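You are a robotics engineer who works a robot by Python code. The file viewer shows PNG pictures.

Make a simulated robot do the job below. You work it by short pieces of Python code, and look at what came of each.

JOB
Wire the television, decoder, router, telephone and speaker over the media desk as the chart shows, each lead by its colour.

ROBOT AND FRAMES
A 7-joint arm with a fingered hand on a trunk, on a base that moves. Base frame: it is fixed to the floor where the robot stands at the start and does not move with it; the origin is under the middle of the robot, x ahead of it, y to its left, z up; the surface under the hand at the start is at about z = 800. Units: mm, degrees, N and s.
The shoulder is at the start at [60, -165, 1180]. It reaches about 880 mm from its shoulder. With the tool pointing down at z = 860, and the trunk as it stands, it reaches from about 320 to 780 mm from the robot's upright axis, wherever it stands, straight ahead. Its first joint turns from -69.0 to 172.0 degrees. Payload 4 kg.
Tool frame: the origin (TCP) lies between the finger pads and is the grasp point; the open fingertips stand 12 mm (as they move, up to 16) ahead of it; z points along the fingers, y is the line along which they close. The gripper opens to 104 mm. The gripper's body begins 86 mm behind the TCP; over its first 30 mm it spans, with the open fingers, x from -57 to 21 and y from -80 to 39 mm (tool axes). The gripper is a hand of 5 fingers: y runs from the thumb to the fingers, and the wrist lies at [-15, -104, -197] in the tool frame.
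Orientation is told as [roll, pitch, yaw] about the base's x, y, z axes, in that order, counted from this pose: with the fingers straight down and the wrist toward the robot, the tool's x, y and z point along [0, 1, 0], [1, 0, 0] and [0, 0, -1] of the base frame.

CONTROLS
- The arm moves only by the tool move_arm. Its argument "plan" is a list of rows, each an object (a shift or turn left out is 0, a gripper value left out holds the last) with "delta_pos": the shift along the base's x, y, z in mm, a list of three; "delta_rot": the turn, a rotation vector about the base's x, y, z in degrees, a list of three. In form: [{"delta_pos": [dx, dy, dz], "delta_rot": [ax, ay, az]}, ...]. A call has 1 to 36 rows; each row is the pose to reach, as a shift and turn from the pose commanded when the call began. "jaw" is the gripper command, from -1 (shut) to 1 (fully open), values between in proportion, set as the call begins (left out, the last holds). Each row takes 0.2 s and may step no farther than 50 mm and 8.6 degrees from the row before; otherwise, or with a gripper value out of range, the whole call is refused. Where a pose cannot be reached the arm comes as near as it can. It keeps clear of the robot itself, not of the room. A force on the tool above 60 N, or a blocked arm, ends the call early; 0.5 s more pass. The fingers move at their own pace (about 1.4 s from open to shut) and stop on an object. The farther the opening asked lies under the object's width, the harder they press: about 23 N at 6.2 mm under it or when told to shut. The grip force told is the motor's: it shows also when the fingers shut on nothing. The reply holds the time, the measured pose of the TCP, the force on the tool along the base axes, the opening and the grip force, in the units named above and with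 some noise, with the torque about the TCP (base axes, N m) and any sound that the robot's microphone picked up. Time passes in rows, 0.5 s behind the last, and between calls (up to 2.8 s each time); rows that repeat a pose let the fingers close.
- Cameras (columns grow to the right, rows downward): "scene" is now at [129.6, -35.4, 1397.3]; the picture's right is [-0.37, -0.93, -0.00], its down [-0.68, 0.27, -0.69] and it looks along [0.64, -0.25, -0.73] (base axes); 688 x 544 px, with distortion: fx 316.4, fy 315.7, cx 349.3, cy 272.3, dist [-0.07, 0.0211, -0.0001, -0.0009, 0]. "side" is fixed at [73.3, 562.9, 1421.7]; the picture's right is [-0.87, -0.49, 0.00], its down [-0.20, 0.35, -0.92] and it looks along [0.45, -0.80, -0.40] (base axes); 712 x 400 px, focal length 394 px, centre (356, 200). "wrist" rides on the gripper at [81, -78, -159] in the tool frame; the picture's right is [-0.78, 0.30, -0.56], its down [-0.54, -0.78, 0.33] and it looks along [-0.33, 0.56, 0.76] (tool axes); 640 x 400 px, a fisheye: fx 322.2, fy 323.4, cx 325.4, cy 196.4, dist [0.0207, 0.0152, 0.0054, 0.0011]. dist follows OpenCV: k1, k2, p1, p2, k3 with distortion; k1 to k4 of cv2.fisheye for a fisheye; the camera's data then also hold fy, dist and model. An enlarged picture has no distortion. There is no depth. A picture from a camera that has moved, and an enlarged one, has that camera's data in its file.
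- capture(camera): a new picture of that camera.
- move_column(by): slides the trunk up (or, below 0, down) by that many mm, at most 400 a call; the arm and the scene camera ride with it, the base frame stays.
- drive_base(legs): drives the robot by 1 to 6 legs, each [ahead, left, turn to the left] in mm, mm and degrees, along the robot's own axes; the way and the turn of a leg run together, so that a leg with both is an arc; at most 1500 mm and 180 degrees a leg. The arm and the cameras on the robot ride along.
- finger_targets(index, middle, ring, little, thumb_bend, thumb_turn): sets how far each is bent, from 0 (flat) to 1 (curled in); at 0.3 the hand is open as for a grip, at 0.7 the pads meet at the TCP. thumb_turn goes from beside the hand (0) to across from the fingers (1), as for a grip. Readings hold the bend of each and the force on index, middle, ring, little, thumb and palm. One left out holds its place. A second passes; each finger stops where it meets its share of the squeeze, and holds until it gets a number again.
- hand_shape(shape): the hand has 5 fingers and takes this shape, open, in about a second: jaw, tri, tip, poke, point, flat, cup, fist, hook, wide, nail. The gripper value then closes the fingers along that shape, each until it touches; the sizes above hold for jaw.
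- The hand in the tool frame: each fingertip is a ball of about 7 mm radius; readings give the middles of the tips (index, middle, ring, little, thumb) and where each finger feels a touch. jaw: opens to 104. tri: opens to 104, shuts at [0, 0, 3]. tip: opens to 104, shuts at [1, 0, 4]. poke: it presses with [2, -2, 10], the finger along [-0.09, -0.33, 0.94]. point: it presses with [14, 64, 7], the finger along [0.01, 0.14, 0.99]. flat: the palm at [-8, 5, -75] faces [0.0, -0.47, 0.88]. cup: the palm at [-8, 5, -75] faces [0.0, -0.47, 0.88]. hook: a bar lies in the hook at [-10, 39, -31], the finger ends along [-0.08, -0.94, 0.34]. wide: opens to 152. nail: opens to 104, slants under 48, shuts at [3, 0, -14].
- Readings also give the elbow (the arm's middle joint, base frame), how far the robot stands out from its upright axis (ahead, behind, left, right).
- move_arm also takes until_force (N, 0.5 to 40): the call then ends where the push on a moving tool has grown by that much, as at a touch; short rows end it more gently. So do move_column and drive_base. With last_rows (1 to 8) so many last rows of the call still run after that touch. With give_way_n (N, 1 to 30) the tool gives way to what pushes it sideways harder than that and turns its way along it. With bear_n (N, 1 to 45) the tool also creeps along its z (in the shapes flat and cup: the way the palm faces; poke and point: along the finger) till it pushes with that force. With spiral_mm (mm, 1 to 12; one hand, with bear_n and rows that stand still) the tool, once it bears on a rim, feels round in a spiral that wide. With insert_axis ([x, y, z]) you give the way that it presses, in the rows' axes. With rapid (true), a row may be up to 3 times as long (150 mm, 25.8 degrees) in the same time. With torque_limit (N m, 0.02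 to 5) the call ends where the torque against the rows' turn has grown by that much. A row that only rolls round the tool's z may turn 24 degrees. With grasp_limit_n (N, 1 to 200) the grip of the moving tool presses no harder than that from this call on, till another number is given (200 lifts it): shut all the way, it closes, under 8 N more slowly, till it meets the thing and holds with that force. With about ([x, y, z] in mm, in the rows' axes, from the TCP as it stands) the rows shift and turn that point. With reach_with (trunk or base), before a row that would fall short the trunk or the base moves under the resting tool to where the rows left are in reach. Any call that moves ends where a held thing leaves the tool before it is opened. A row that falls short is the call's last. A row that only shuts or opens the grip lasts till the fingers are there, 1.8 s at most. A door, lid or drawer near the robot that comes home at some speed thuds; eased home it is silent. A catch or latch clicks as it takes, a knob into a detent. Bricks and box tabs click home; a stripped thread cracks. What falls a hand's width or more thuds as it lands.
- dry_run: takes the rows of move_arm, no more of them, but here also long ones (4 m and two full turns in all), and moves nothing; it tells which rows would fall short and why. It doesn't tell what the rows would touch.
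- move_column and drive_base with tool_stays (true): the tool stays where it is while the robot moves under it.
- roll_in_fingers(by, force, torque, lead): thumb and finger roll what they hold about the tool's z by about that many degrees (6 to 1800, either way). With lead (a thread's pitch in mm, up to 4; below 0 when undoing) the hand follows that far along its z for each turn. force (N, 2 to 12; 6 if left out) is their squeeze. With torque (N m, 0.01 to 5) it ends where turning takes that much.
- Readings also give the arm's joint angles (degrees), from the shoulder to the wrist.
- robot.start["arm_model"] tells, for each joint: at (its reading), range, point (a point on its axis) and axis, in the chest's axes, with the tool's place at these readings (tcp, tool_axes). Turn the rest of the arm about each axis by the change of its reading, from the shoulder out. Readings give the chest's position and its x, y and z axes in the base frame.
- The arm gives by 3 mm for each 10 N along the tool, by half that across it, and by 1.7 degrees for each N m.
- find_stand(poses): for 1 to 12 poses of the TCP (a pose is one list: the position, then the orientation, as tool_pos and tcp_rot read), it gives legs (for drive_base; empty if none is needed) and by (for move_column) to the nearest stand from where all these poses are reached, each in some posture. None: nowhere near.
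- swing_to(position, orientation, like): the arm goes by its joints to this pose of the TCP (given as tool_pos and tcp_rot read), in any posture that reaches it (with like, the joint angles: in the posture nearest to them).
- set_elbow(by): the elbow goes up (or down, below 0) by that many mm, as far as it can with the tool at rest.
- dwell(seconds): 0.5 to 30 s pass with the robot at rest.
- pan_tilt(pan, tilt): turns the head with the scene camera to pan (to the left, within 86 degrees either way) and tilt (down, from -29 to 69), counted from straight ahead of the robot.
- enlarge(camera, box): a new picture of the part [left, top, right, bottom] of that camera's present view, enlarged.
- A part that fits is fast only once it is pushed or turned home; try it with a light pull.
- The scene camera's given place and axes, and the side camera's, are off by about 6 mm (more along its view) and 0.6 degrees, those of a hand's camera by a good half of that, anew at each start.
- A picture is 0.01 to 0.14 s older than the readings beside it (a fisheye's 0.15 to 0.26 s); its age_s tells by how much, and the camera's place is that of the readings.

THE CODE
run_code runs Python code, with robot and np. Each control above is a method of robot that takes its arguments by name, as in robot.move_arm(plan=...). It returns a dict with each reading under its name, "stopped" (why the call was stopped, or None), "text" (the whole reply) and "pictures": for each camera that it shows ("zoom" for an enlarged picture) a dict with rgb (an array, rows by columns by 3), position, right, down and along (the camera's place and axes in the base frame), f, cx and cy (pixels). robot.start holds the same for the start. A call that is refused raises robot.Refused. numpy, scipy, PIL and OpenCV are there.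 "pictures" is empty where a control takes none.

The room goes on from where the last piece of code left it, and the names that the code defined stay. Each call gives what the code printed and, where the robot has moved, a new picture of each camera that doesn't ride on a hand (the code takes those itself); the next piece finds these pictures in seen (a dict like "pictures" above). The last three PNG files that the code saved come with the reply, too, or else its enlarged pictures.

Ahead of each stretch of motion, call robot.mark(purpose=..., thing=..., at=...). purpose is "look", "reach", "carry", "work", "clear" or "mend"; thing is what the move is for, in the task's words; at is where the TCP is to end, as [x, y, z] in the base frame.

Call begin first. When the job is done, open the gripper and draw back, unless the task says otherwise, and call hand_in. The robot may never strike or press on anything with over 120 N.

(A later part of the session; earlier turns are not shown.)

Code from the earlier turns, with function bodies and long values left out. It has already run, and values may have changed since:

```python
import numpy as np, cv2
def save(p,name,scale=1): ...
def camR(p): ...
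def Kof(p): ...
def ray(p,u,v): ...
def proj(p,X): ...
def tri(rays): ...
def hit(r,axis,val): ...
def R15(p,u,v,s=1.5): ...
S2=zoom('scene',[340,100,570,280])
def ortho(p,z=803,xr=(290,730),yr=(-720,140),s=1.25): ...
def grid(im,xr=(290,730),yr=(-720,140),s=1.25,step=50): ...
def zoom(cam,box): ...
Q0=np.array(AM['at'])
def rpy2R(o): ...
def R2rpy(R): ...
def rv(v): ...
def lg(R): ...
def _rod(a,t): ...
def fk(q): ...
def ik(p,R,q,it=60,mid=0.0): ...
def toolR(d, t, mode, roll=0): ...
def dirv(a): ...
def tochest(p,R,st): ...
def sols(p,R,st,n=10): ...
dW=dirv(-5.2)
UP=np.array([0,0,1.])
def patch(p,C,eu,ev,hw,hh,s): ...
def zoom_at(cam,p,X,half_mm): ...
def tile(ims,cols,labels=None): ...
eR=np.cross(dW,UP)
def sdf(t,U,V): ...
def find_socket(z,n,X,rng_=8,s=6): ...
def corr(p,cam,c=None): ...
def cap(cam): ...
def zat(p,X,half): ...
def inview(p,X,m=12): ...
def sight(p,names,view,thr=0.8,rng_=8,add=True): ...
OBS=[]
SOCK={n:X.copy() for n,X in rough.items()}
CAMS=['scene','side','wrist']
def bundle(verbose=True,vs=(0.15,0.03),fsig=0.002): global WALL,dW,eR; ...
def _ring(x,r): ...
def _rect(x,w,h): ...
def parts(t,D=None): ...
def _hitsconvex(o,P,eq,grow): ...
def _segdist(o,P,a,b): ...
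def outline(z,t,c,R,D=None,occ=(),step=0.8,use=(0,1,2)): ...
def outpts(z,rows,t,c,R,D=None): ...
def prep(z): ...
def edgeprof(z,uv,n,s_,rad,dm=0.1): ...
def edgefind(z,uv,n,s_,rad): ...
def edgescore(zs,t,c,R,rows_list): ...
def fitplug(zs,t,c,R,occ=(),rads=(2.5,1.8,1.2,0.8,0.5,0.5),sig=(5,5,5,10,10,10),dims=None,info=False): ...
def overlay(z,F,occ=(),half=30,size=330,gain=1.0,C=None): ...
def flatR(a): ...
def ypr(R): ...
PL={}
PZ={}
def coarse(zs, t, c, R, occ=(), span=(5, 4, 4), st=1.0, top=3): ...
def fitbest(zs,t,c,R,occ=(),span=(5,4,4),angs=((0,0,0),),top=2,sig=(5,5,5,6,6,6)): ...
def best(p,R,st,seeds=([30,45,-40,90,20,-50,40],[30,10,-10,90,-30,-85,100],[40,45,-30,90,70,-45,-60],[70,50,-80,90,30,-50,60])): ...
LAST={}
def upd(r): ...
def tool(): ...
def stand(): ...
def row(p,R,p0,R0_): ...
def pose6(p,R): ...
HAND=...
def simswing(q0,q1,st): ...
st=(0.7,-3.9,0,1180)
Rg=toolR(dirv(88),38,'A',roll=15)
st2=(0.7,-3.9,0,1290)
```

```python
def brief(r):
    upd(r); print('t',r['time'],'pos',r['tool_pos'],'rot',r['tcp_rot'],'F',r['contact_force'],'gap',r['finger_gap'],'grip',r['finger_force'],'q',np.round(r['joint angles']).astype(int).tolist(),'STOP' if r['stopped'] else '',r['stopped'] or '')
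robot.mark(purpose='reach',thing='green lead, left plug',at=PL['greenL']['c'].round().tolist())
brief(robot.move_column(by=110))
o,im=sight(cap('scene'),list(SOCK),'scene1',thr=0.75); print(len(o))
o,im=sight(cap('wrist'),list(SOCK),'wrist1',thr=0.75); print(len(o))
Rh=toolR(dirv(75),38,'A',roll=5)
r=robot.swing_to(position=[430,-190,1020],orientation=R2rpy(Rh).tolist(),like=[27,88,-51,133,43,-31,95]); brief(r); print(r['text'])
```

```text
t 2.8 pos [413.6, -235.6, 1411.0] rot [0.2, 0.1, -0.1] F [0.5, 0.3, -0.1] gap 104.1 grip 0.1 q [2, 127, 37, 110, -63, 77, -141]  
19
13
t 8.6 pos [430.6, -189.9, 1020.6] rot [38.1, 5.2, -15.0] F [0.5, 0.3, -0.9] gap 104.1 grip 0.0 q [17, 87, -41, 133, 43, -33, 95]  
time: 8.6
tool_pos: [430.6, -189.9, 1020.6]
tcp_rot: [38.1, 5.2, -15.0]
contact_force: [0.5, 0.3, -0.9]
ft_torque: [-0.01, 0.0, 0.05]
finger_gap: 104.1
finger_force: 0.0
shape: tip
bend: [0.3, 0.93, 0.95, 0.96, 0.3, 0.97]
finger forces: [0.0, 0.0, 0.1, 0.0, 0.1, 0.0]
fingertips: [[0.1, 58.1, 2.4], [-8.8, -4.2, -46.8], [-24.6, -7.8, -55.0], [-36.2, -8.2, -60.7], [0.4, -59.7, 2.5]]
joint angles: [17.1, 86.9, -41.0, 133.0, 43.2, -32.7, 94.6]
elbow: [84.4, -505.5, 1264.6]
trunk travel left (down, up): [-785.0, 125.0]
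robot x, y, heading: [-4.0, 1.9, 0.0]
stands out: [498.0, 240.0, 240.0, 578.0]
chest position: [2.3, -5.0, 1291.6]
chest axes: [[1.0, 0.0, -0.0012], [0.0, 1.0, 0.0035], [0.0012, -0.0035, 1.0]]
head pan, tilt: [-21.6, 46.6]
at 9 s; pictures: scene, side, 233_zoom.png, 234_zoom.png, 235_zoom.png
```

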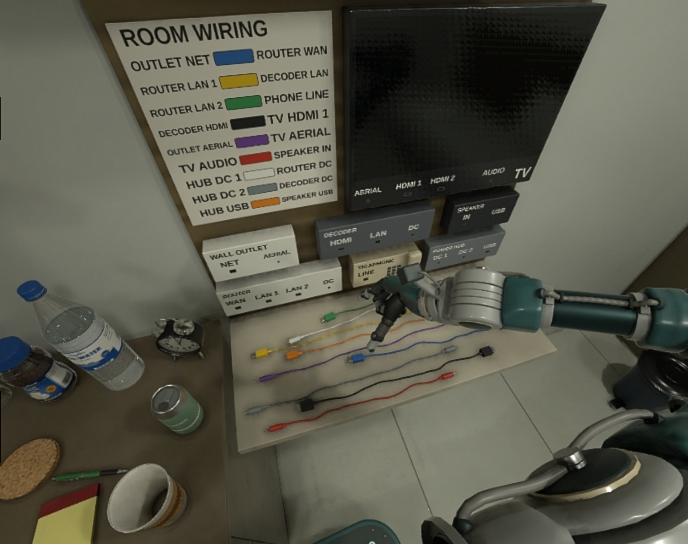

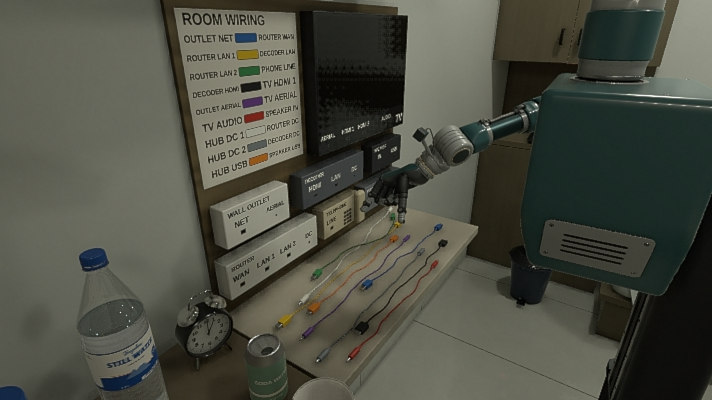

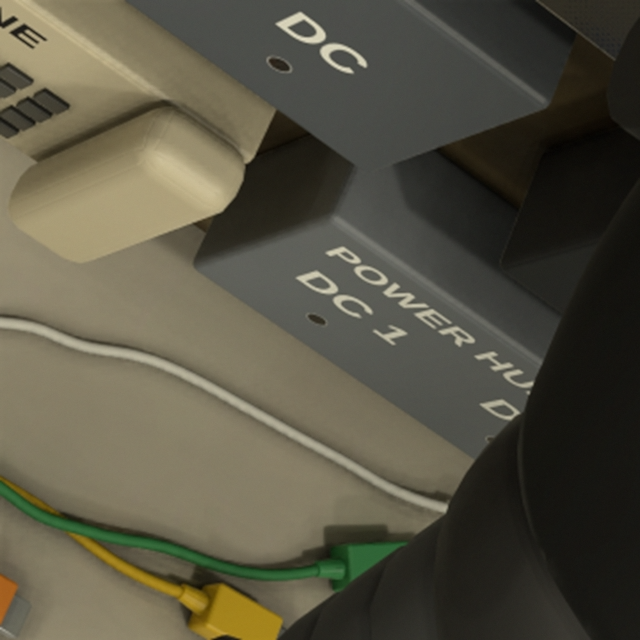

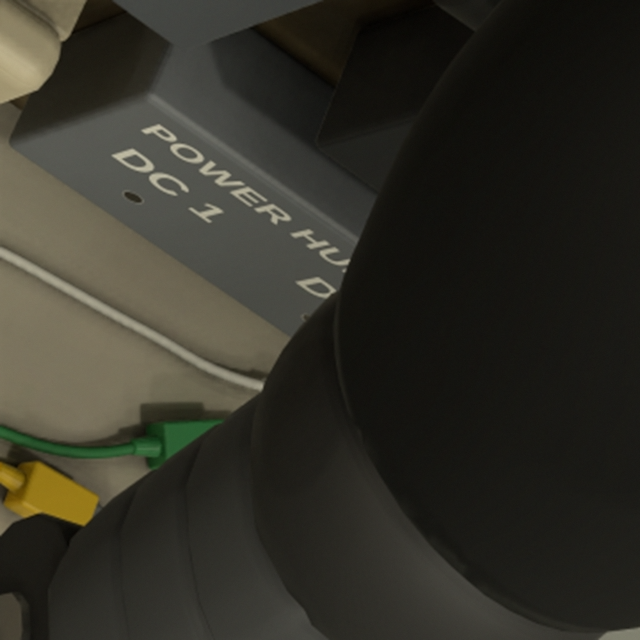

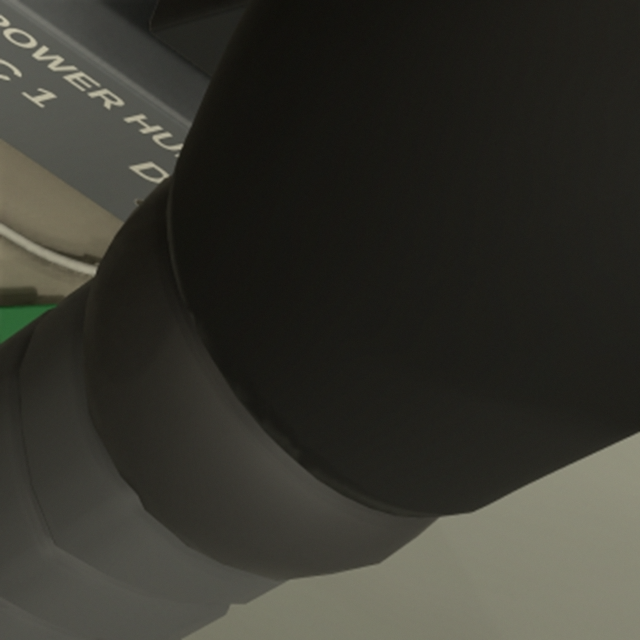

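```python
lib10=r'''
from scipy.interpolate import PchipInterpolator
CMD={}
def brief(r):
    upd(r); print('t',r['time'],'pos',r['tool_pos'],'rot',r['tcp_rot'],'F',r['contact_force'],'gap',r['finger_gap'],'grip',r['finger_force'],'q',np.round(r['joint angles']).astype(int).tolist(),'STOP' if r['stopped'] else '',r['stopped'] or '')
    ex=[l for l in r['text'].split('\n') if l.split(':')[0] not in r and l.strip()]
    if ex: print('   ',' | '.join(ex))
    for k in r:
        if 'sound' in k or 'heard' in k: print('   ',k,r[k])
def path(wps,v=35.,w=6.5,start=None,nmin=2,ease=True):
    # smooth path through waypoints (p,R); v mm and w degrees a row at most
    P=[CMD['p'] if start is None else start[0]]+[np.array(a,float) for a,b in wps]; Rs=[CMD['R'] if start is None else start[1]]+[b for a,b in wps]
    Rm=Rs[len(Rs)//2]; X=np.array([np.r_[p,lg(R@Rm.T)] for p,R in zip(P,Rs)])
    d=[max(np.linalg.norm(b[:3]-a[:3])/v,np.linalg.norm(b[3:]-a[3:])/w,1e-3) for a,b in zip(X[:-1],X[1:])]
    s=np.r_[0,np.cumsum(d)]; f=PchipInterpolator(s,X); ss=np.linspace(0,s[-1],400); Y=f(ss); dY=np.diff(Y,axis=0)
    c=np.r_[0,np.cumsum(np.maximum(np.linalg.norm(dY[:,:3],axis=1)/v,np.linalg.norm(dY[:,3:],axis=1)/w)+1e-9)]
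    n=max(nmin,int(np.ceil(c[-1]+(1.5 if ease and c[-1]>1.5 else 0))))
    wt=np.ones(n)
    if ease and n>=4: wt[0]=0.5; wt[-1]=0.3; wt[-2]=0.7
    a=np.cumsum(wt)/wt.sum()*c[-1]; Y=f(np.interp(a,c,ss))
    return [(y[:3],rv(y[3:])@Rm) for y in Y]
def rows_of(poses): return [row(p,R,CMD['p'],CMD['R']) for p,R in poses]
def dry(poses,show=True):
    t=robot.dry_run(plan=rows_of(poses[:36]))['text'].split('\n')[0]
    if show: print('dry:',len(poses),t)
    return 'fall short' not in t or 'no row' in t
def go(poses,check=True,**kw):
    if check and not dry(poses,False):
        dry(poses); raise RuntimeError('would fall short')
    r=robot.move_arm(plan=rows_of(poses),**kw); brief(r); p,R=tool()
    if r['stopped'] or np.linalg.norm(p-poses[-1][0])>6 or 'bear_n' in kw: CMD.update(p=p,R=R)
    else: CMD.update(p=np.array(poses[-1][0],float),R=poses[-1][1])
    return r
def jawof(g): return g/52.-1
def blank(): save(np.zeros((8,8,3),np.uint8),'z.png')
VN=[2]
def sightall(cams=('wrist',),thr=0.8,skip=()):
    for c in cams:
        VN[0]+=1; o,im=sight(cap(c),[n for n in SOCK if n not in skip and n not in USED],'%s%d'%(c,VN[0]),thr=thr,rng_=6); print(c,'sockets',len(o))
USED=set()
'''
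open('lib10.py','w').write(lib10); exec(lib10)
CMD.update(p=np.array([430,-190,1020.]),R=Rh)
sightall(('wrist','scene')); bundle()
save(cap('wrist'),'a.png',1.5)
print(robot.dry_run(plan=rows_of(path([([500,-170,900],Rh)])))['text'])
```

```text
wrist sockets 12
scene sockets 19
scene [-2.076e+00  1.344e+00 -9.100e-01  9.600e-02 -1.800e-02 -3.130e-01
  1.000e-03] +- [1.04 1.08 1.98 0.06 0.07 0.07]
side [-8.500e-01  2.641e+00  3.731e+00 -5.300e-02 -4.500e-02 -5.200e-02
  1.000e-03] +- [1.95 0.98 2.11 0.04 0.08 0.05]
wrist [-2.755 -0.862 -2.399 -0.336  0.269  0.014 -0.   ] +- [0.82 1.24 1.73 0.05 0.05 0.07]
yaw -4.60 wall 651.12 rows [ 892.54 1016.6  1135.8 ] +- [0.09 1.95 1.19] WAN [657.2  49.6 892.5] [1.95 0.55 1.19]
   scene0 19 rms 0.03 [-0.01 -0.07 -0.08  0.02 -0.    0.01]
   scene1 19 rms 0.02 [-0.03  0.02 -0.05 -0.   -0.   -0.01]
   scene4 19 rms 0.02 [ 0.03  0.05  0.13 -0.02  0.   -0.  ]
   side0 19 rms 0.04 [-0.  0.  0. -0. -0. -0.]
   wrist0 11 rms 0.03 [-0.1   0.06  0.08 -0.03 -0.04  0.02]
   wrist1 13 rms 0.04 [ 0.09 -0.02 -0.1   0.03  0.03 -0.01]
   wrist3 12 rms 0.03 [-0.   -0.04  0.01 -0.01  0.01 -0.01]
every row is in reach
fingertips at the last pose, as now bent (base frame): [[556.0, -184.0, 893.0], [489.0, -204.0, 932.0], [482.0, -221.0, 928.0], [477.0, -232.0, 927.0], [442.0, -153.0, 904.0]]
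at 9 s; pictures: scene, side, a.png
```

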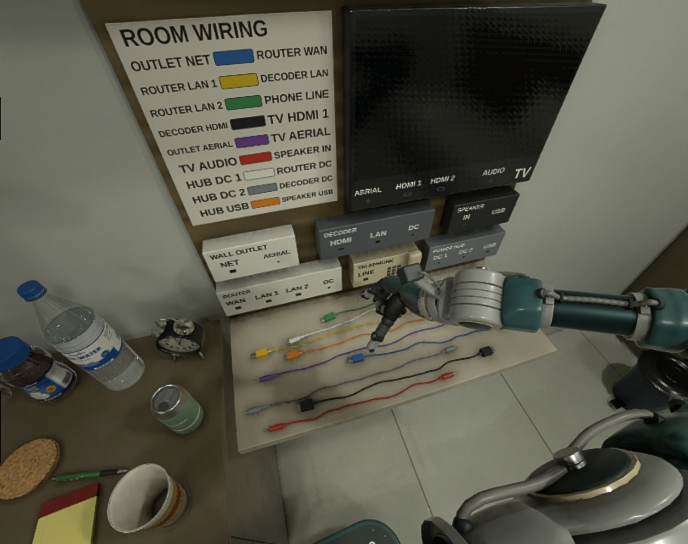

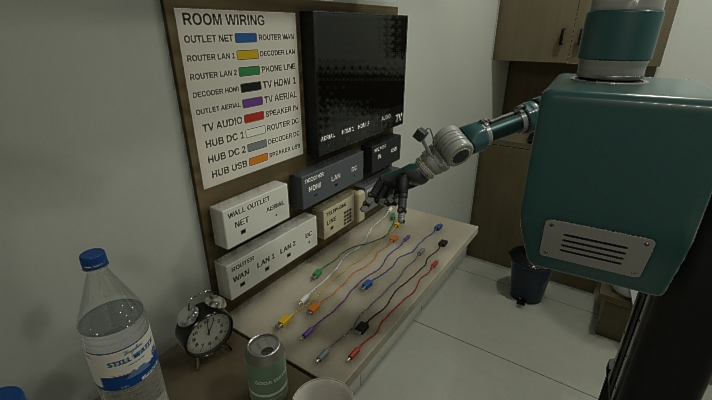

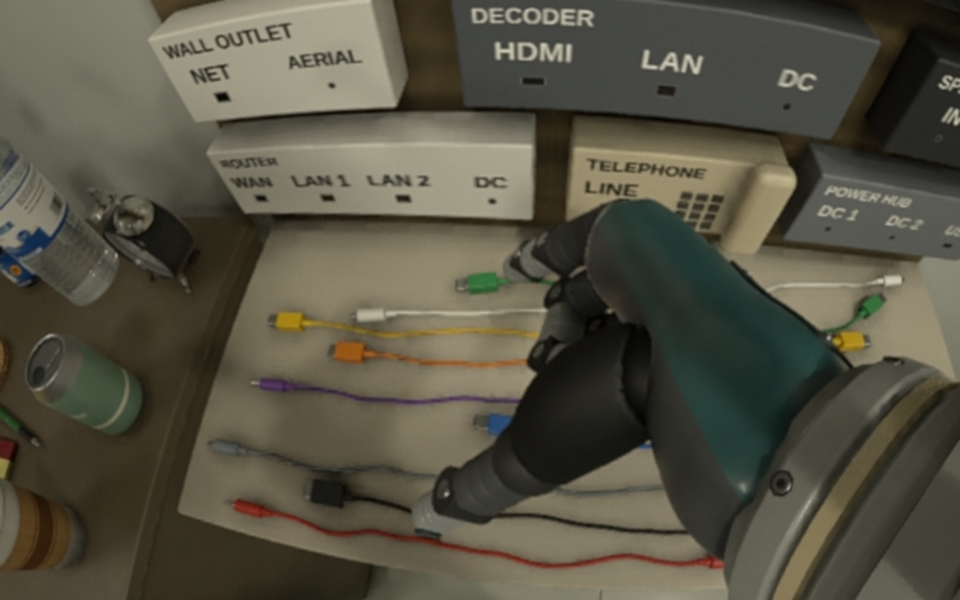

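```python
def W(u,g,z): return eR*u+dW*(WALL-g)+UP*z
def UG(X): X=np.array(X); return np.stack([X@eR,WALL-X@dW,X[...,2]],-1)
Zs=zat(cap('scene'),W(250,0,1000),420)
im=patch(robot.start['pictures']['scene'] and corr(S2,'scene'),W(430,0,1000),eR,-UP,300,200,1.5)
im0=patch(corr(robot.start['pictures']['scene'],'scene'),W(280,0,1000),eR,-UP,480,210,1.2); im0=np.ascontiguousarray(im0)
for u in range(-200,760,50):
    for z in range(800,1201,50): cv2.drawMarker(im0,(int((u+200)*1.2),int((1210-z)*1.2)),(255,255,0),cv2.MARKER_CROSS,5,1)
    cv2.putText(im0,str(u),(int((u+200)*1.2)-12,10),0,0.4,(255,255,0),1)
save(im0,'a.png')
Rg=toolR(dirv(90),38,'A',roll=15)
ph=np.array([570,-185,870.])
go(path([(ph,Rg)]),jaw=jawof(26)); print(LAST['fingertips'],LAST['bend'])
sightall(('wrist',)); bundle()
p,R=tool()
zw=zat(cap('wrist'),p+R@[0,0,-20],70); zs_=zat(cap('scene'),p+R@[0,0,-50],90); zd=zat(cap('side'),p+R@[0,0,-50],90)
save(zw,'b.png',1.3); save(tile([zs_['rgb'],zd['rgb']],2),'c.png',1.1)
```

```text
t 10.8 pos [570.6, -184.0, 871.2] rot [38.1, 15.0, 0.1] F [0.6, 0.4, -0.6] gap 25.2 grip 0.1 q [36, 49, -50, 80, 84, -46, 26]  
[[-0.4, 19.4, 3.2], [-8.8, -4.2, -46.8], [-25.7, -6.6, -55.9], [-36.7, -8.2, -62.0], [-0.2, -21.2, 3.5]] [0.59, 0.93, 0.95, 0.96, 0.6, 1.0]
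wrist sockets 4
scene [-1.3    0.502  0.168 -0.004 -0.022 -0.279  0.   ] +- [0.78 0.91 1.17 0.05 0.06 0.06]
side [-1.84   3.605  1.385 -0.107 -0.033 -0.042  0.   ] +- [1.18 0.84 1.76 0.04 0.07 0.05]
wrist [-1.061 -1.147 -0.605 -0.394  0.201  0.071  0.   ] +- [0.76 0.76 0.85 0.04 0.04 0.07]
yaw -4.68 wall 654.10 rows [ 888.49 1013.37 1133.24] +- [0.08 0.97 0.7 ] WAN [660.3  49.4 888.5] [0.95 0.52 0.7 ]
   scene0 19 rms 0.02 [-0.   -0.   -0.03 -0.   -0.   -0.  ]
   scene1 19 rms 0.02 [-0.03 -0.01 -0.08  0.01  0.   -0.  ]
   scene4 19 rms 0.02 [ 0.03  0.02  0.1  -0.01  0.    0.  ]
   side0 19 rms 0.03 [-0.  0.  0. -0. -0. -0.]
   wrist0 11 rms 0.03 [-0.19  0.08  0.11 -0.03 -0.05  0.01]
   wrist1 13 rms 0.07 [ 0.15 -0.06 -0.25  0.04  0.03 -0.01]
   wrist3 12 rms 0.05 [ 0.16 -0.08  0.35 -0.02  0.07 -0.  ]
   wrist5 4 rms 0.05 [-0.14  0.05 -0.21  0.01 -0.05  0.01]
at 11 s; pictures: scene, side, a.png, b.png, c.png
```

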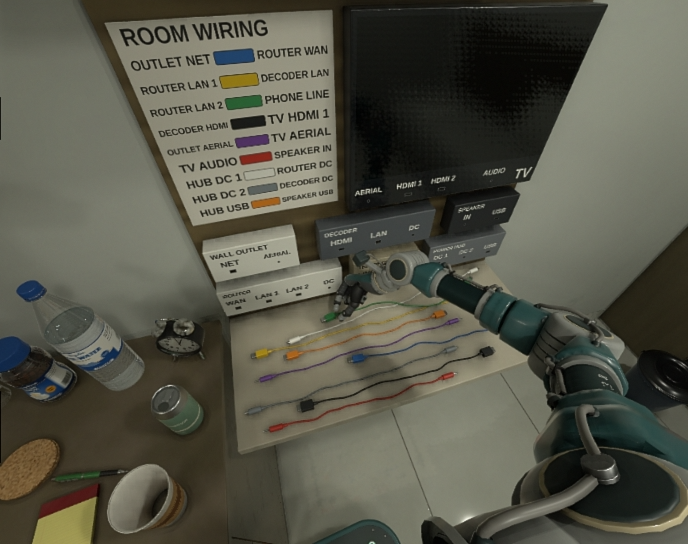

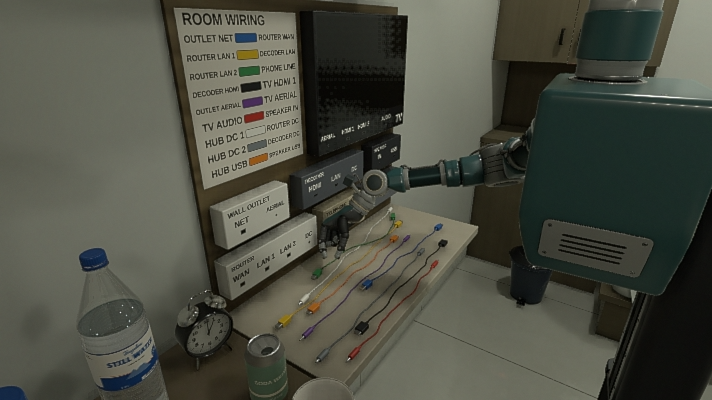

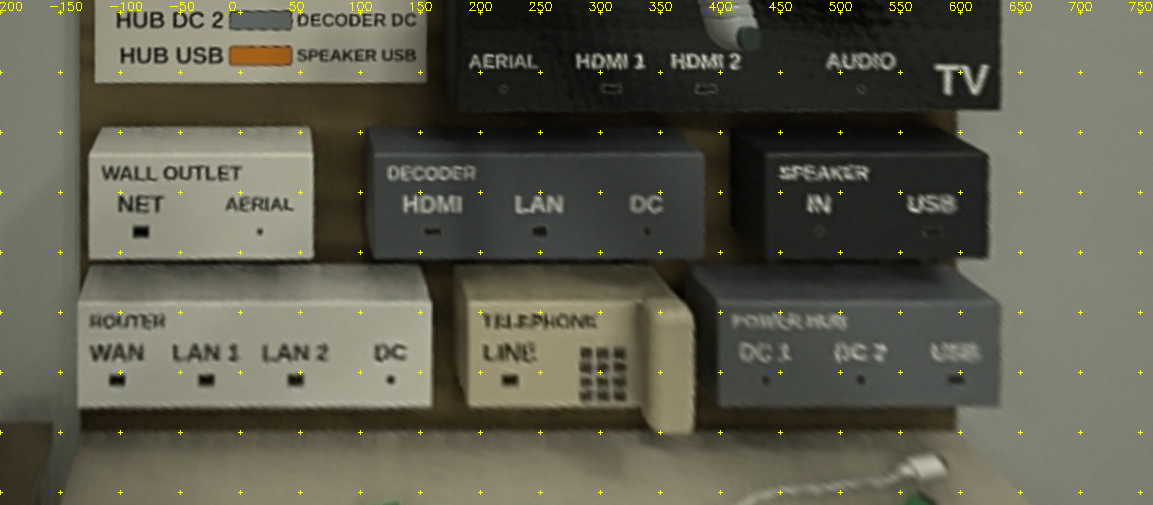

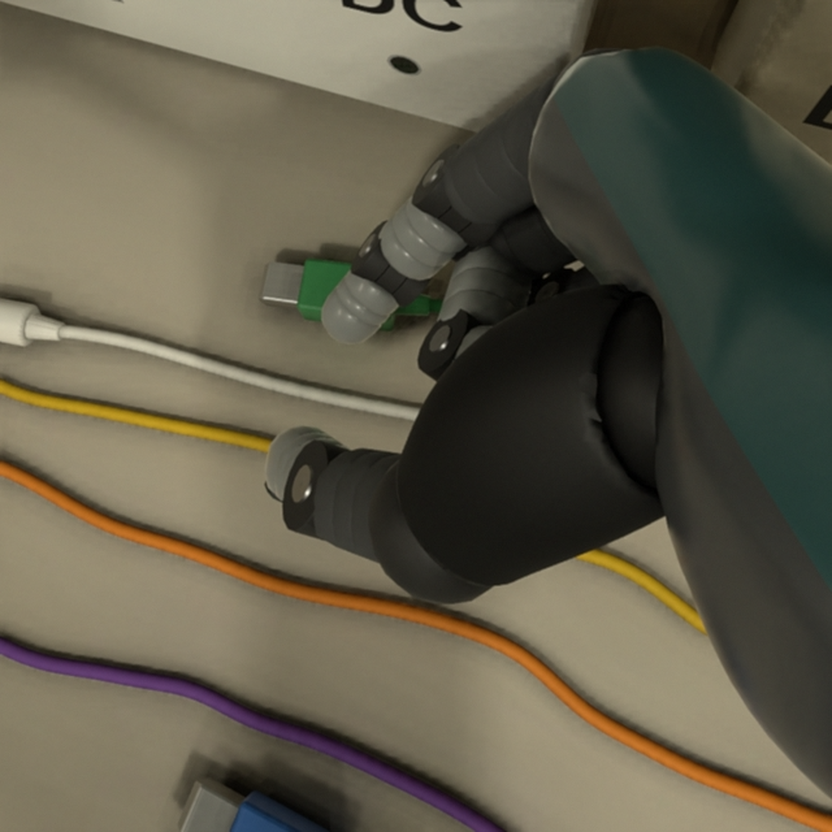

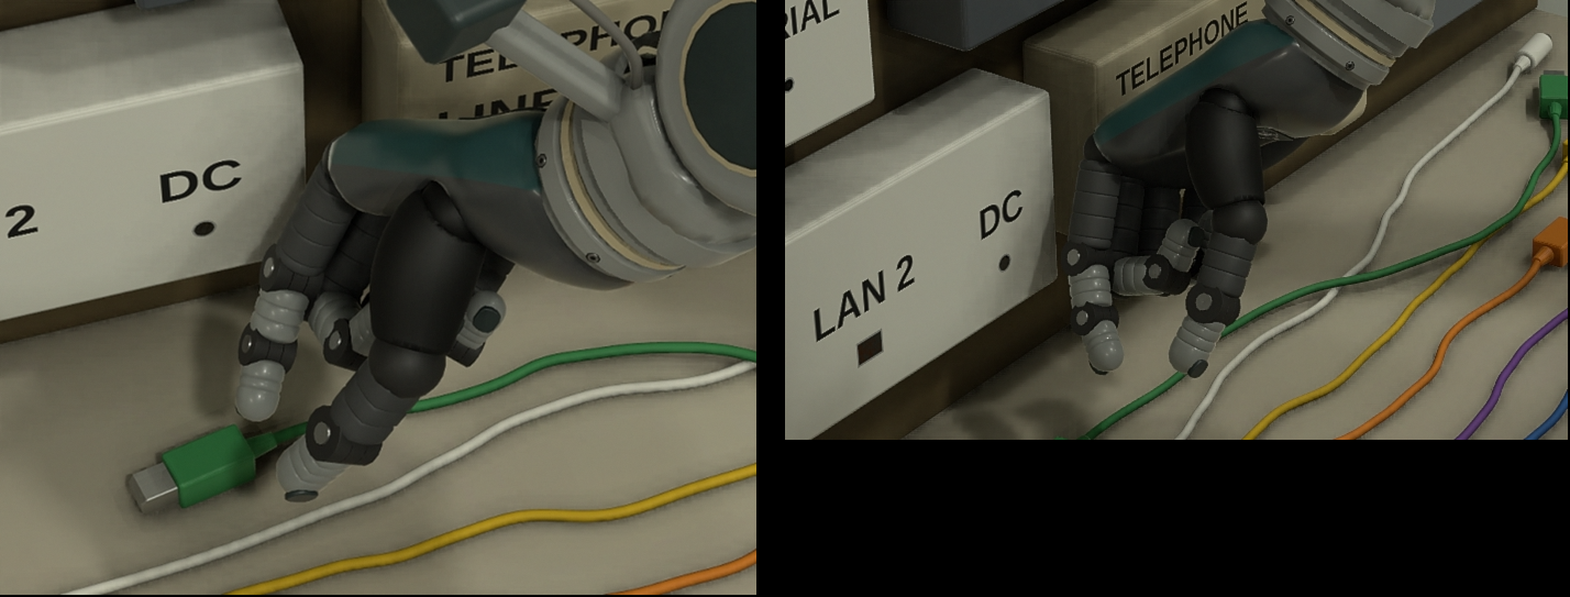

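```python
TP={'wrist0':([413.5,-235.9,1301.9],[0.1,0.1,-0.1]),'wrist1':([413.6,-235.6,1411.0],[0.2,0.1,-0.1]),'wrist3':([430.6,-189.9,1020.6],[38.1,5.2,-15.0]),'wrist5':(LAST['tool_pos'],LAST['tcp_rot'])}
Rm0=None
for v,(tp,tr) in TP.items():
    os_=[o for o in OBS if o['view']==v]; R=rpy2R(tr)
    print(v,np.array([o['pos'] for o in os_]).std(0).round(2))
    o=os_[0]; Rm=R.T@o['R']; Rm0=Rm if Rm0 is None else Rm0
    print('   ',(R.T@(o['pos']-tp)).round(2),lg(Rm@Rm0.T).round(2))
p=robot.start['pictures']['wrist']; R=rpy2R(robot.start['tcp_rot']); print((R.T@(p['position']-robot.start['tool_pos'])).round(2),lg(R.T@camR(p)@Rm0.T).round(2))
for v in ['scene0','scene1','scene4']:
    o=[o for o in OBS if o['view']==v][0]; print(v,o['pos'],o['R'][:,2])
print(robot.capture(camera='wrist')['pictures']['wrist']['position'],robot.capture(camera='wrist')['pictures']['wrist']['age_s'])
blank()
```

```text
wrist0 [0. 0. 0.]
    [  82.44  -78.92 -157.62] [ 0.  0. -0.]
wrist1 [0. 0. 0.]
    [  82.11  -78.32 -156.98] [ 0.07 -0.04 -0.02]
wrist3 [0. 0. 0.]
    [  81.    -79.64 -157.09] [0.13 0.03 0.04]
wrist5 [0. 0. 0.]
    [  81.59  -76.81 -156.15] [ 0.29 -0.06  0.15]
[  81.64  -78.02 -156.32] [-0.   -0.02  0.04]
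scene0 [ 129.5  -35.4 1397.3] [ 0.6375 -0.2506 -0.7285]
scene1 [ 129.8  -35.9 1507.1] [ 0.6375 -0.2505 -0.7286]
scene4 [ 129.9  -36.3 1509. ] [ 0.6374 -0.2503 -0.7287]
[ 541.3 -216.2 1058.4] 0.226
at 11 s; pictures: z.png
```

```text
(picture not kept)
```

```python
src=open('lib6.py').read().replace("vw=np.array([[1/vs[0]]*3+[1/vs[1]]*3 if c!='side' else [1e3]*6 for c in vcam])","vw=np.array([dict(wrist=[1/0.35]*3+[1/0.07]*3,scene=[1/0.1]*3+[1/0.02]*3,side=[1e3]*6)[c] for c in vcam])")
open('lib6.py','w').write(src); exec(src); bundle()
zw,zs_,zd=[corr(z,z['cam']) for z in (zw,zs_,zd)]
p,R=tool()
def rs(z,u,v,s,ox=0): return ray(z,(u+.5)/s-.5-ox,(v+.5)/s-.5)
for n,a,b,c in [('iPIP',(269,267),(1074,258),(431,175)),('iDIP',(247,346),(1082,317),(366,245)),('itip',(257,400),(1105,355),(352,313)),('tIP',(322,433),(1204,301),(302,482)),('mDIP',(330,343),(1154,271),(440,338)),('knuck',(333,140),(1096,128),(570,68)),('ttip',(299,476),(1190,353),(300,460))]:
    X,e=tri([rs(zs_,*a,1.1),rs(zd,*b,1.1,714),rs(zw,*c,1.3)]); print(n,(R.T@(X-p)).round(1),np.round(e,1))
# draw planes y=const in the tool frame over the side zoom
im=np.ascontiguousarray(zd['rgb']).copy(); im2=np.ascontiguousarray(zs_['rgb']).copy()
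for z_,i_ in ((zd,im),(zs_,im2)):
  for y in (30,40,50):
    for zz in range(-100,1,20):
        u=proj(z_,p+R@[5,y,zz])[0]; cv2.circle(i_,(int(u[0]),int(u[1])),2,{30:(0,255,0),40:(255,255,0),50:(255,0,0)}[y],-1)
save(tile([im[:,150:550],im2[:400,150:550]],2),'a.png',1.7)
PZ={n:[corr(z,z['cam']) for z in zs] for n,zs in PZ.items()}
for n in PL:
    PL[n]=fitbest(PZ[n],PL[n]['t'],PL[n]['c']+[0,0,-1.5],flatR(ypr(PL[n]['R'])[0]),sig=(5,5,5,2,2,6))
    F=PL[n]; print(n,F['c'].round(1),UG(F['c']).round(0),ypr(F['R']).round(1),'desk %.1f'%(F['c'][2]-F['D'][2]/2),F['q'])
```

```text
scene [-0.959  0.889 -0.226  0.019 -0.022 -0.298  0.   ] +- [1.02 1.05 1.47 0.06 0.07 0.08]
side [-1.223  3.625  1.44  -0.094 -0.042 -0.053  0.   ] +- [1.59 1.02 1.88 0.04 0.1  0.06]
wrist [-1.059 -0.702 -1.282 -0.377  0.215  0.053  0.   ] +- [0.94 1.09 1.28 0.06 0.06 0.1 ]
yaw -4.64 wall 653.56 rows [ 888.76 1013.62 1133.49] +- [0.11 1.42 1.07] WAN [659.7  49.2 888.8] [1.41 0.85 1.08]
   scene0 19 rms 0.02 [ 0. -0. -0. -0. -0.  0.]
   scene1 19 rms 0.02 [-0.02 -0.01 -0.06  0.01 -0.   -0.  ]
   scene4 19 rms 0.03 [ 0.02  0.02  0.06 -0.01  0.    0.  ]
   side0 19 rms 0.03 [-0.  0.  0. -0. -0. -0.]
   wrist0 11 rms 0.02 [-0.21  0.1   0.27 -0.04 -0.05  0.01]
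   wrist1 13 rms 0.03 [ 0.14  0.01 -0.51  0.04  0.04 -0.02]
   wrist3 12 rms 0.02 [ 0.22 -0.25  0.52 -0.04  0.07 -0.  ]
   wrist5 4 rms 0.03 [-0.18  0.13 -0.3   0.   -0.04  0.02]
iPIP [ 12.8  38.  -30.4] [0.3 0.2 0.2]
iDIP [ 9.6 31.2 -6.2] [0.7 0.5 0.3]
itip [ 0.7 23.2  7.3] [0.4 0.6 0.3]
tIP [  9.3 -26.7 -14.1] [0.6 0.7 1. ]
mDIP [ -0.8   7.  -27.7] [1.1 0.6 0.7]
knuck [ 24.5  26.6 -81.6] [0.5 0.9 1.2]
ttip [  1.  -16.7   5.9] [1.7 1.6 2.1]
greenL [ 611.6 -167.1  803.5] [117.  30. 804.] [96.2  0.5  0.5] desk 796.7 [0.99, 0.54, 0.84]
whiteL [577.1 -59.9 803.5] [ 13.  73. 803.] [93.6 -0.3 -0. ] desk 797.0 [0.91, 0.58, 0.82]
yellowL [567.9  26.  804. ] [-72.  90. 804.] [86.9 -0.6  0.6] desk 797.2 [0.96, 0.59, 0.89]
orangeL [536.9 -44.2 803.1] [  1. 115. 803.] [86.1 -0.5  1.4] desk 797.2 [0.96, 0.59, 0.92]
purpleL [500.6  30.2 803.3] [-71. 157. 803.] [87.2 -0.5 -0. ] desk 797.3 [0.99, 0.63, 0.92]
blueL [ 470.  -190.5  804.4] [152. 170. 804.] [81.9 -0.3  1.2] desk 797.5 [0.97, 0.58, 0.92]
greyL [434.8  65.8 803.8] [-101.  226.  804.] [86.8  0.1  0. ] desk 797.3 [0.72, 0.79, 0.75]
blackL [403.7 -42.5 804.8] [ 10. 248. 805.] [85.7  0.6 -2. ] desk 798.9 [0.99, 0.93, 0.68]
redL [382.   32.4 803.6] [-63. 275. 804.] [85.  -0.8 -0. ] desk 797.7 [0.96, 0.69, 0.94]
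whiteR [ 612.7 -635.6  805.3] [584.  -9. 805.] [-86.4   0.2   0. ] desk 798.8 [0.92, 0.76]
greenR [ 578.5 -589.   805.7] [540.  29. 806.] [-64.5  -0.8  -0.2] desk 798.8 [0.94, 0.79]
yellowR [ 538.6 -543.2  806.1] [498.  73. 806.] [-92.   -1.   -0.3] desk 799.2 [0.86, 0.89]
orangeR [ 511.2 -448.5  802.8] [406. 108. 803.] [-93.6  -0.2  -1.1] desk 797.0 [0.97, 0.56, 0.89]
purpleR [ 476.  -470.2  805. ] [430. 141. 805.] [-92.2  -0.7  -0. ] desk 799.1 [0.94, 0.94]
blueR [ 413.1 -589.5  806.2] [554. 194. 806.] [-97.2  -1.   -0. ] desk 799.3 [0.85, 0.92]
greyR [ 407.2 -415.6  804. ] [381. 214. 804.] [-94.2   2.    0. ] desk 797.5 [0.68, 0.78, 0.78]
blackR [ 367.4 -498.3  802.5] [467. 247. 803.] [-95.1   0.2  -0.7] desk 796.6 [0.83, 0.58, 0.85]
redR [ 349.2 -370.7  803.6] [341. 276. 804.] [-94.5  -0.3  -0. ] desk 797.7 [0.99, 0.73, 0.95]
at 11 s; pictures: a.png
```

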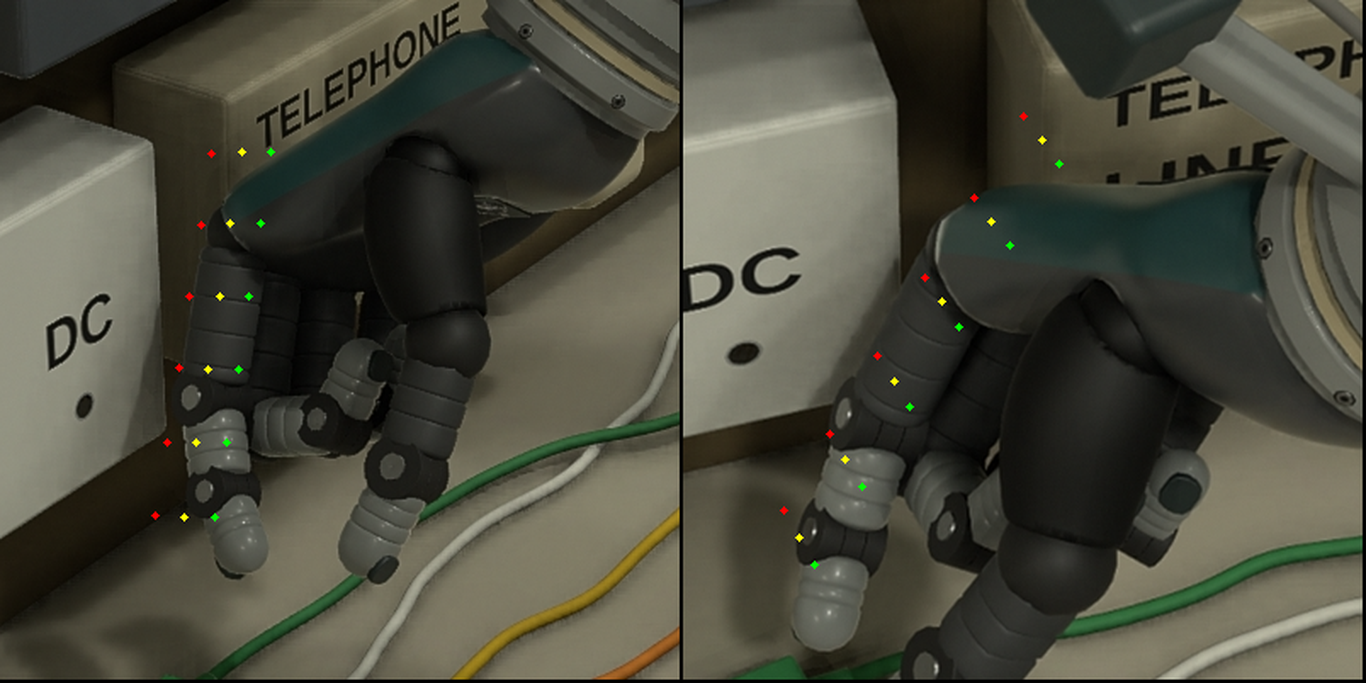

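```python
def crop(z,C,half,size,gain=1.0):
    u0=proj(z,C)[0]; k=size/(2*half*z['f']/((C-z['position'])@z['along']))
    M=np.array([[k,0,size/2-k*u0[0]],[0,k,size/2-k*u0[1]]]); a=(255*(np.array(z['rgb'])/255.)**(0.75/gain)).astype(np.uint8)
    return cv2.warpAffine(np.ascontiguousarray(a),M,(size,size),flags=cv2.INTER_CUBIC),M
def ballpts(z,c,r,n=48):
    d=c-z['position']; d/=np.linalg.norm(d); a=np.cross(d,z['down']); a/=np.linalg.norm(a); b=np.cross(d,a); t=np.linspace(0,2*np.pi,n,endpoint=False)
    N=np.outer(np.cos(t),a)+np.outer(np.sin(t),b); return c+r*N,N
def dots(im,M,uv,col=(255,0,255)):
    for q in uv@M[:,:2].T+M[:,2]: cv2.circle(im,(int(round(q[0]*8)),int(round(q[1]*8))),8,col,-1,cv2.LINE_AA,3)
p,R=tool(); FT=np.array(LAST['fingertips']); ims=[]
ZT=[zat(cap(c),p+R@[0,0,3],45) for c in CAMS]
for z in ZT:
    im,M=crop(z,p+R@[0,0,3],36,500)
    for k in (0,4): dots(im,M,proj(z,ballpts(z,p+R@FT[k],7.5)[0]))
    ims.append(im)
save(tile(ims,3),'a.png')
```

```text
at 11 s; pictures: a.png
```

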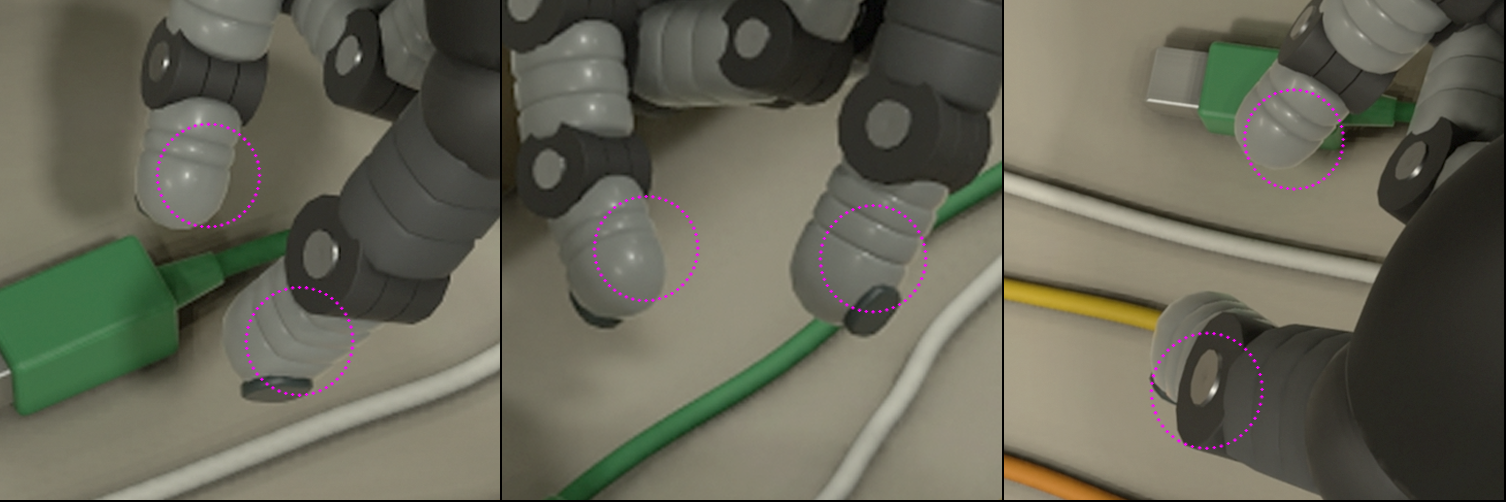

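```python
for k in range(2):
    r=robot.dwell(seconds=0.5); brief(r); p,R=tool(); w=robot.capture(camera='wrist')['pictures']['wrist']
    print(LAST['fingertips'][0],LAST['fingertips'][4],w['position'],(R.T@(w['position']-p)).round(2),lg(R.T@camR(w)@Rm0.T).round(2), LAST['joint angles'],LAST['chest position'])
    pf,Rf,_,_=fk(LAST['joint angles']); C=np.array(LAST['chest axes']).T; print('fk',(C@pf+LAST['chest position']).round(1))
blank()
```

```text
t 11.3 pos [570.7, -182.8, 867.9] rot [38.1, 15.0, 0.0] F [-0.5, -0.6, 0.4] gap 25.3 grip 0.1 q [36, 49, -50, 80, 84, -45, 26]  
[-0.4, 19.4, 3.2] [-0.2, -21.2, 3.5] [ 541.1 -216.1 1057.8] [  82.25  -77.74 -158.87] [ 0.19 -0.15  0.05] [36.1, 49.1, -50.3, 79.6, 84.3, -45.4, 26.5] [2.5, -3.7, 1291.2]
fk [ 569.2 -181.   870.1]
t 11.8 pos [570.7, -182.9, 868.0] rot [38.1, 15.0, 0.0] F [0.0, 0.5, 0.2] gap 25.3 grip 0.0 q [36, 49, -50, 80, 84, -45, 26]  
[-0.4, 19.4, 3.2] [-0.2, -21.2, 3.5] [ 541.1 -216.2 1057.9] [  82.25  -77.74 -158.87] [ 0.17 -0.13  0.04] [36.0, 49.1, -50.3, 79.6, 84.3, -45.4, 26.5] [2.5, -3.7, 1291.2]
fk [ 568.5 -181.   869.2]
at 12 s; pictures: scene, side, z.png
```

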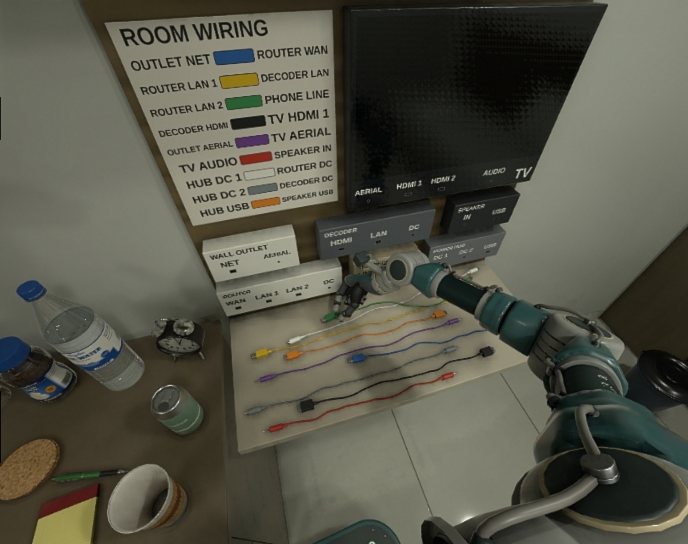

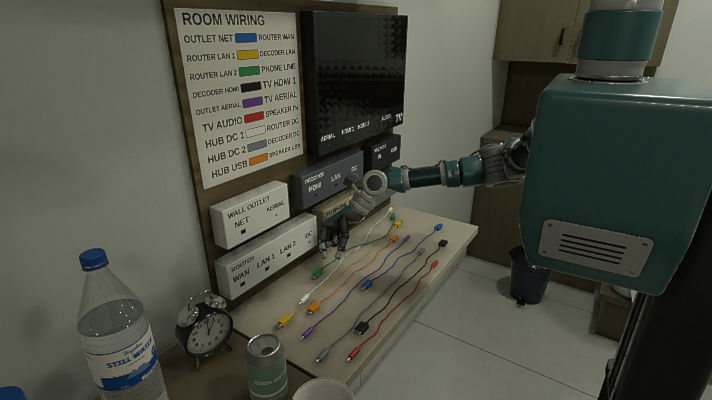

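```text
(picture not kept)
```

```python
OBS=[o for o in OBS if o['view']!='wrist5']
VN[0]+=1; o,im=sight(cap('wrist'),list(SOCK),'wrist%d'%VN[0],thr=0.7,rng_=6); print(list(o)); save(im,'b.png')
sightall(('scene',)); bundle()
p,R=tool(); FT=np.array(LAST['fingertips']); ims=[]
ZT=[zat(cap(c),p+R@[0,0,3],45) for c in CAMS]
for z in ZT:
    im,M=crop(z,p+R@[0,0,3],36,500)
    for k in (0,4): dots(im,M,proj(z,ballpts(z,p+R@FT[k],7.5)[0]))
    ims.append(im)
save(tile(ims,3),'a.png')
```

```text
['WAN', 'LAN1', 'LAN2', 'RDC']
scene sockets 17
scene [-0.717  0.894  0.519  0.036 -0.056 -0.311 -0.   ] +- [1.01 1.04 1.47 0.05 0.07 0.08]
side [-1.537e+00  4.250e+00  1.200e+00 -8.300e-02 -6.800e-02 -4.900e-02
  1.000e-03] +- [1.59 1.02 1.88 0.04 0.1  0.06]
wrist [-0.632 -0.811 -0.434 -0.352  0.179  0.034  0.   ] +- [0.93 1.1  1.28 0.06 0.06 0.1 ]
yaw -4.62 wall 654.66 rows [ 887.89 1012.85 1132.82] +- [0.11 1.42 1.07] WAN [660.8  49.3 887.9] [1.41 0.84 1.07]
   scene0 19 rms 0.02 [-0.  0.  0. -0. -0.  0.]
   scene1 19 rms 0.03 [-0.02 -0.02 -0.09  0.01 -0.   -0.  ]
   scene4 19 rms 0.02 [ 0.02  0.01  0.03 -0.    0.    0.  ]
   scene7 17 rms 0.02 [ 0.01  0.    0.05 -0.    0.    0.  ]
   side0 19 rms 0.03 [-0.  0.  0. -0. -0. -0.]
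   wrist0 11 rms 0.02 [-0.24  0.04  0.3  -0.03 -0.03  0.01]
   wrist1 13 rms 0.03 [ 0.17 -0.06 -0.57  0.05  0.06 -0.01]
   wrist3 12 rms 0.03 [ 0.23 -0.4   0.65 -0.04  0.08 -0.01]
   wrist6 4 rms 0.02 [-0.18  0.4  -0.38 -0.02 -0.1   0.02]
at 12 s; pictures: b.png, a.png
```

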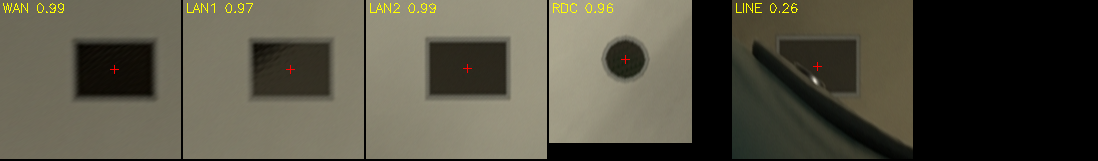

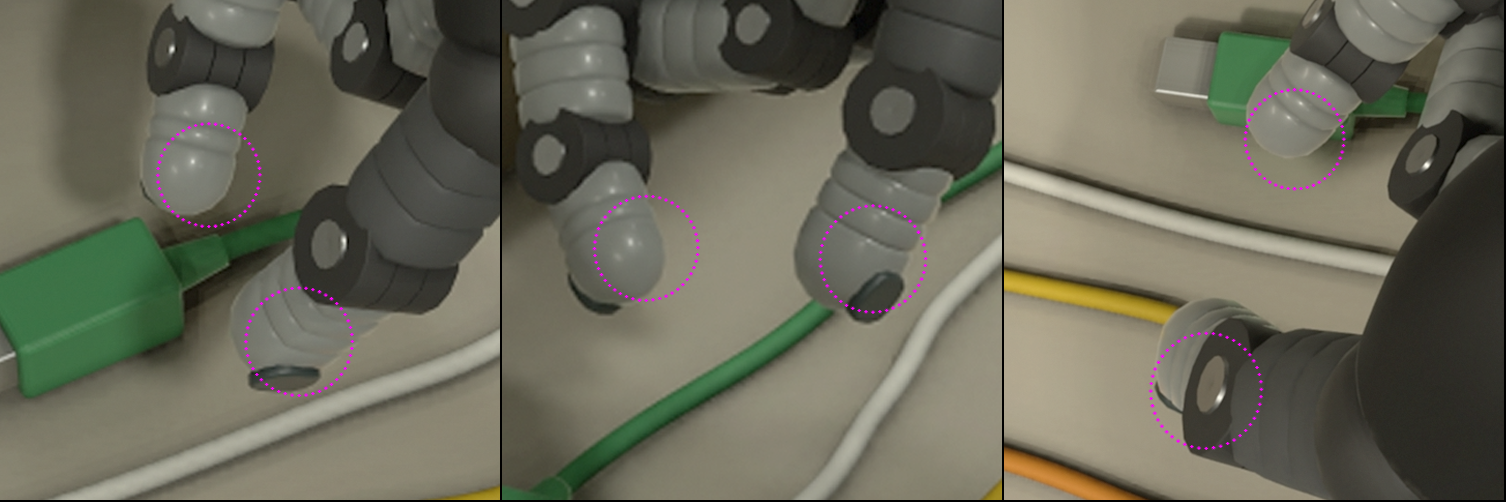

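```python
lib11=r'''
def crop(z,C,half,size,gain=1.0):
    u0=proj(z,C)[0]; k=size/(2*half*z['f']/((C-z['position'])@z['along']))
    M=np.array([[k,0,size/2-k*u0[0]],[0,k,size/2-k*u0[1]]]); a=(255*(np.array(z['rgb'])/255.)**(0.75/gain)).astype(np.uint8)
    return cv2.warpAffine(np.ascontiguousarray(a),M,(size,size),flags=cv2.INTER_CUBIC),M
def ballpts(z,c,r,n=48):
    d=c-z['position']; d/=np.linalg.norm(d); a=np.cross(d,z['down']); a/=np.linalg.norm(a); b=np.cross(d,a); t=np.linspace(0,2*np.pi,n,endpoint=False)
    N=np.outer(np.cos(t),a)+np.outer(np.sin(t),b); return c+r*N,N
def dots(im,M,uv,col=(255,0,255)):
    for q in uv@M[:,:2].T+M[:,2]: cv2.circle(im,(int(round(q[0]*8)),int(round(q[1]*8))),8,col,-1,cv2.LINE_AA,3)
def W(u,g,z): return eR*u+dW*(WALL-g)+UP*z
def UG(X): X=np.array(X); return np.stack([X@eR,WALL-X@dW,X[...,2]],-1)
RT={0:6.6,4:8.5}
'''
open('lib11.py','w').write(lib11); exec(lib11)
src=open('lib6.py').read()
src=src.replace("return np.r_[e.ravel(),pr.ravel(),","""tp=[]
        for o in TOBS:
            c=C[CAMS.index(o['cam'])]; l=rv(c[3:6]).T@(o['R'].T@(o['X']-o['pos'])-c[:3]); tp+=list((l[:2]/l[2]*(1+c[6])-o['xy'])*l[2]/o['s'])
        return np.r_[tp,e.ravel(),pr.ravel(),""").replace("[2,2,3,.25,.25,.25,fsig]","[3,3,4,.35,.35,.35,fsig]").replace("pickle.dump((OBS,","pickle.dump((TOBS,OBS,")
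open('lib6.py','w').write(src); exec(src)
TOBS=[]
clicks=[{0:(188,169),4:(288,332)},{0:(617-502,258),4:(853-502,260)},{0:(1291-1004,113),4:(1214-1004,358)}]
for z,cl in zip(ZT,clicks):
    _,M=crop(z,p+R@[0,0,3],36,500); nm=z['nom']
    for k,uv in cl.items():
        q=(np.array(uv)-M[:,2])/M[0,0]
        TOBS.append(dict(cam=z['cam'],X=p+R@FT[k],pos=np.array(nm['position']),R=camR(nm),xy=np.array([(q[0]-nm['cx'])/nm['f'],(q[1]-nm['cy'])/nm['f']]),s=0.7))
OBS=[o for o in OBS if o['view']!='wrist1']
bundle()
ZT=[corr(z,z['cam']) for z in ZT]; ims=[]
for z in ZT:
    im,M=crop(z,p+R@[0,0,3],36,500)
    for k in (0,4): dots(im,M,proj(z,ballpts(z,p+R@FT[k],RT[k])[0]))
    ims.append(im)
save(tile(ims,3),'a.png')
```

```text
scene [-7.900e-02  2.411e+00 -3.092e+00  7.300e-02  7.900e-02 -1.900e-01
 -1.000e-03] +- [0.81 0.73 1.08 0.05 0.07 0.08]
side [-0.872  3.539 -1.288 -0.059  0.105  0.019  0.   ] +- [1.55 0.85 1.9  0.04 0.09 0.06]
wrist [-0.843  1.814 -3.829 -0.429  0.243  0.181 -0.   ] +- [0.44 0.42 0.68 0.07 0.07 0.1 ]
yaw -4.77 wall 651.62 rows [ 889.47 1014.57 1134.68] +- [0.11 0.56 0.57] WAN [657.9  48.4 889.5] [0.66 0.43 0.58]
   scene0 19 rms 0.02 [ 0.01  0.01  0.04 -0.01 -0.    0.  ]
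   scene1 19 rms 0.03 [-0.03 -0.01 -0.1   0.01 -0.   -0.  ]
   scene4 19 rms 0.02 [ 0.01  0.01  0.02 -0.01  0.   -0.  ]
   scene7 17 rms 0.02 [ 0.01  0.01  0.04 -0.01 -0.    0.  ]
   side0 19 rms 0.03 [-0.  0. -0. -0. -0. -0.]
   wrist0 11 rms 0.01 [-0.01 -0.05 -0.08 -0.02 -0.01 -0.01]
   wrist3 12 rms 0.02 [ 0.4  -0.58  0.35  0.06  0.13 -0.02]
   wrist6 4 rms 0.02 [-0.3   0.37 -0.24 -0.02 -0.1   0.03]
at 12 s; pictures: a.png
```

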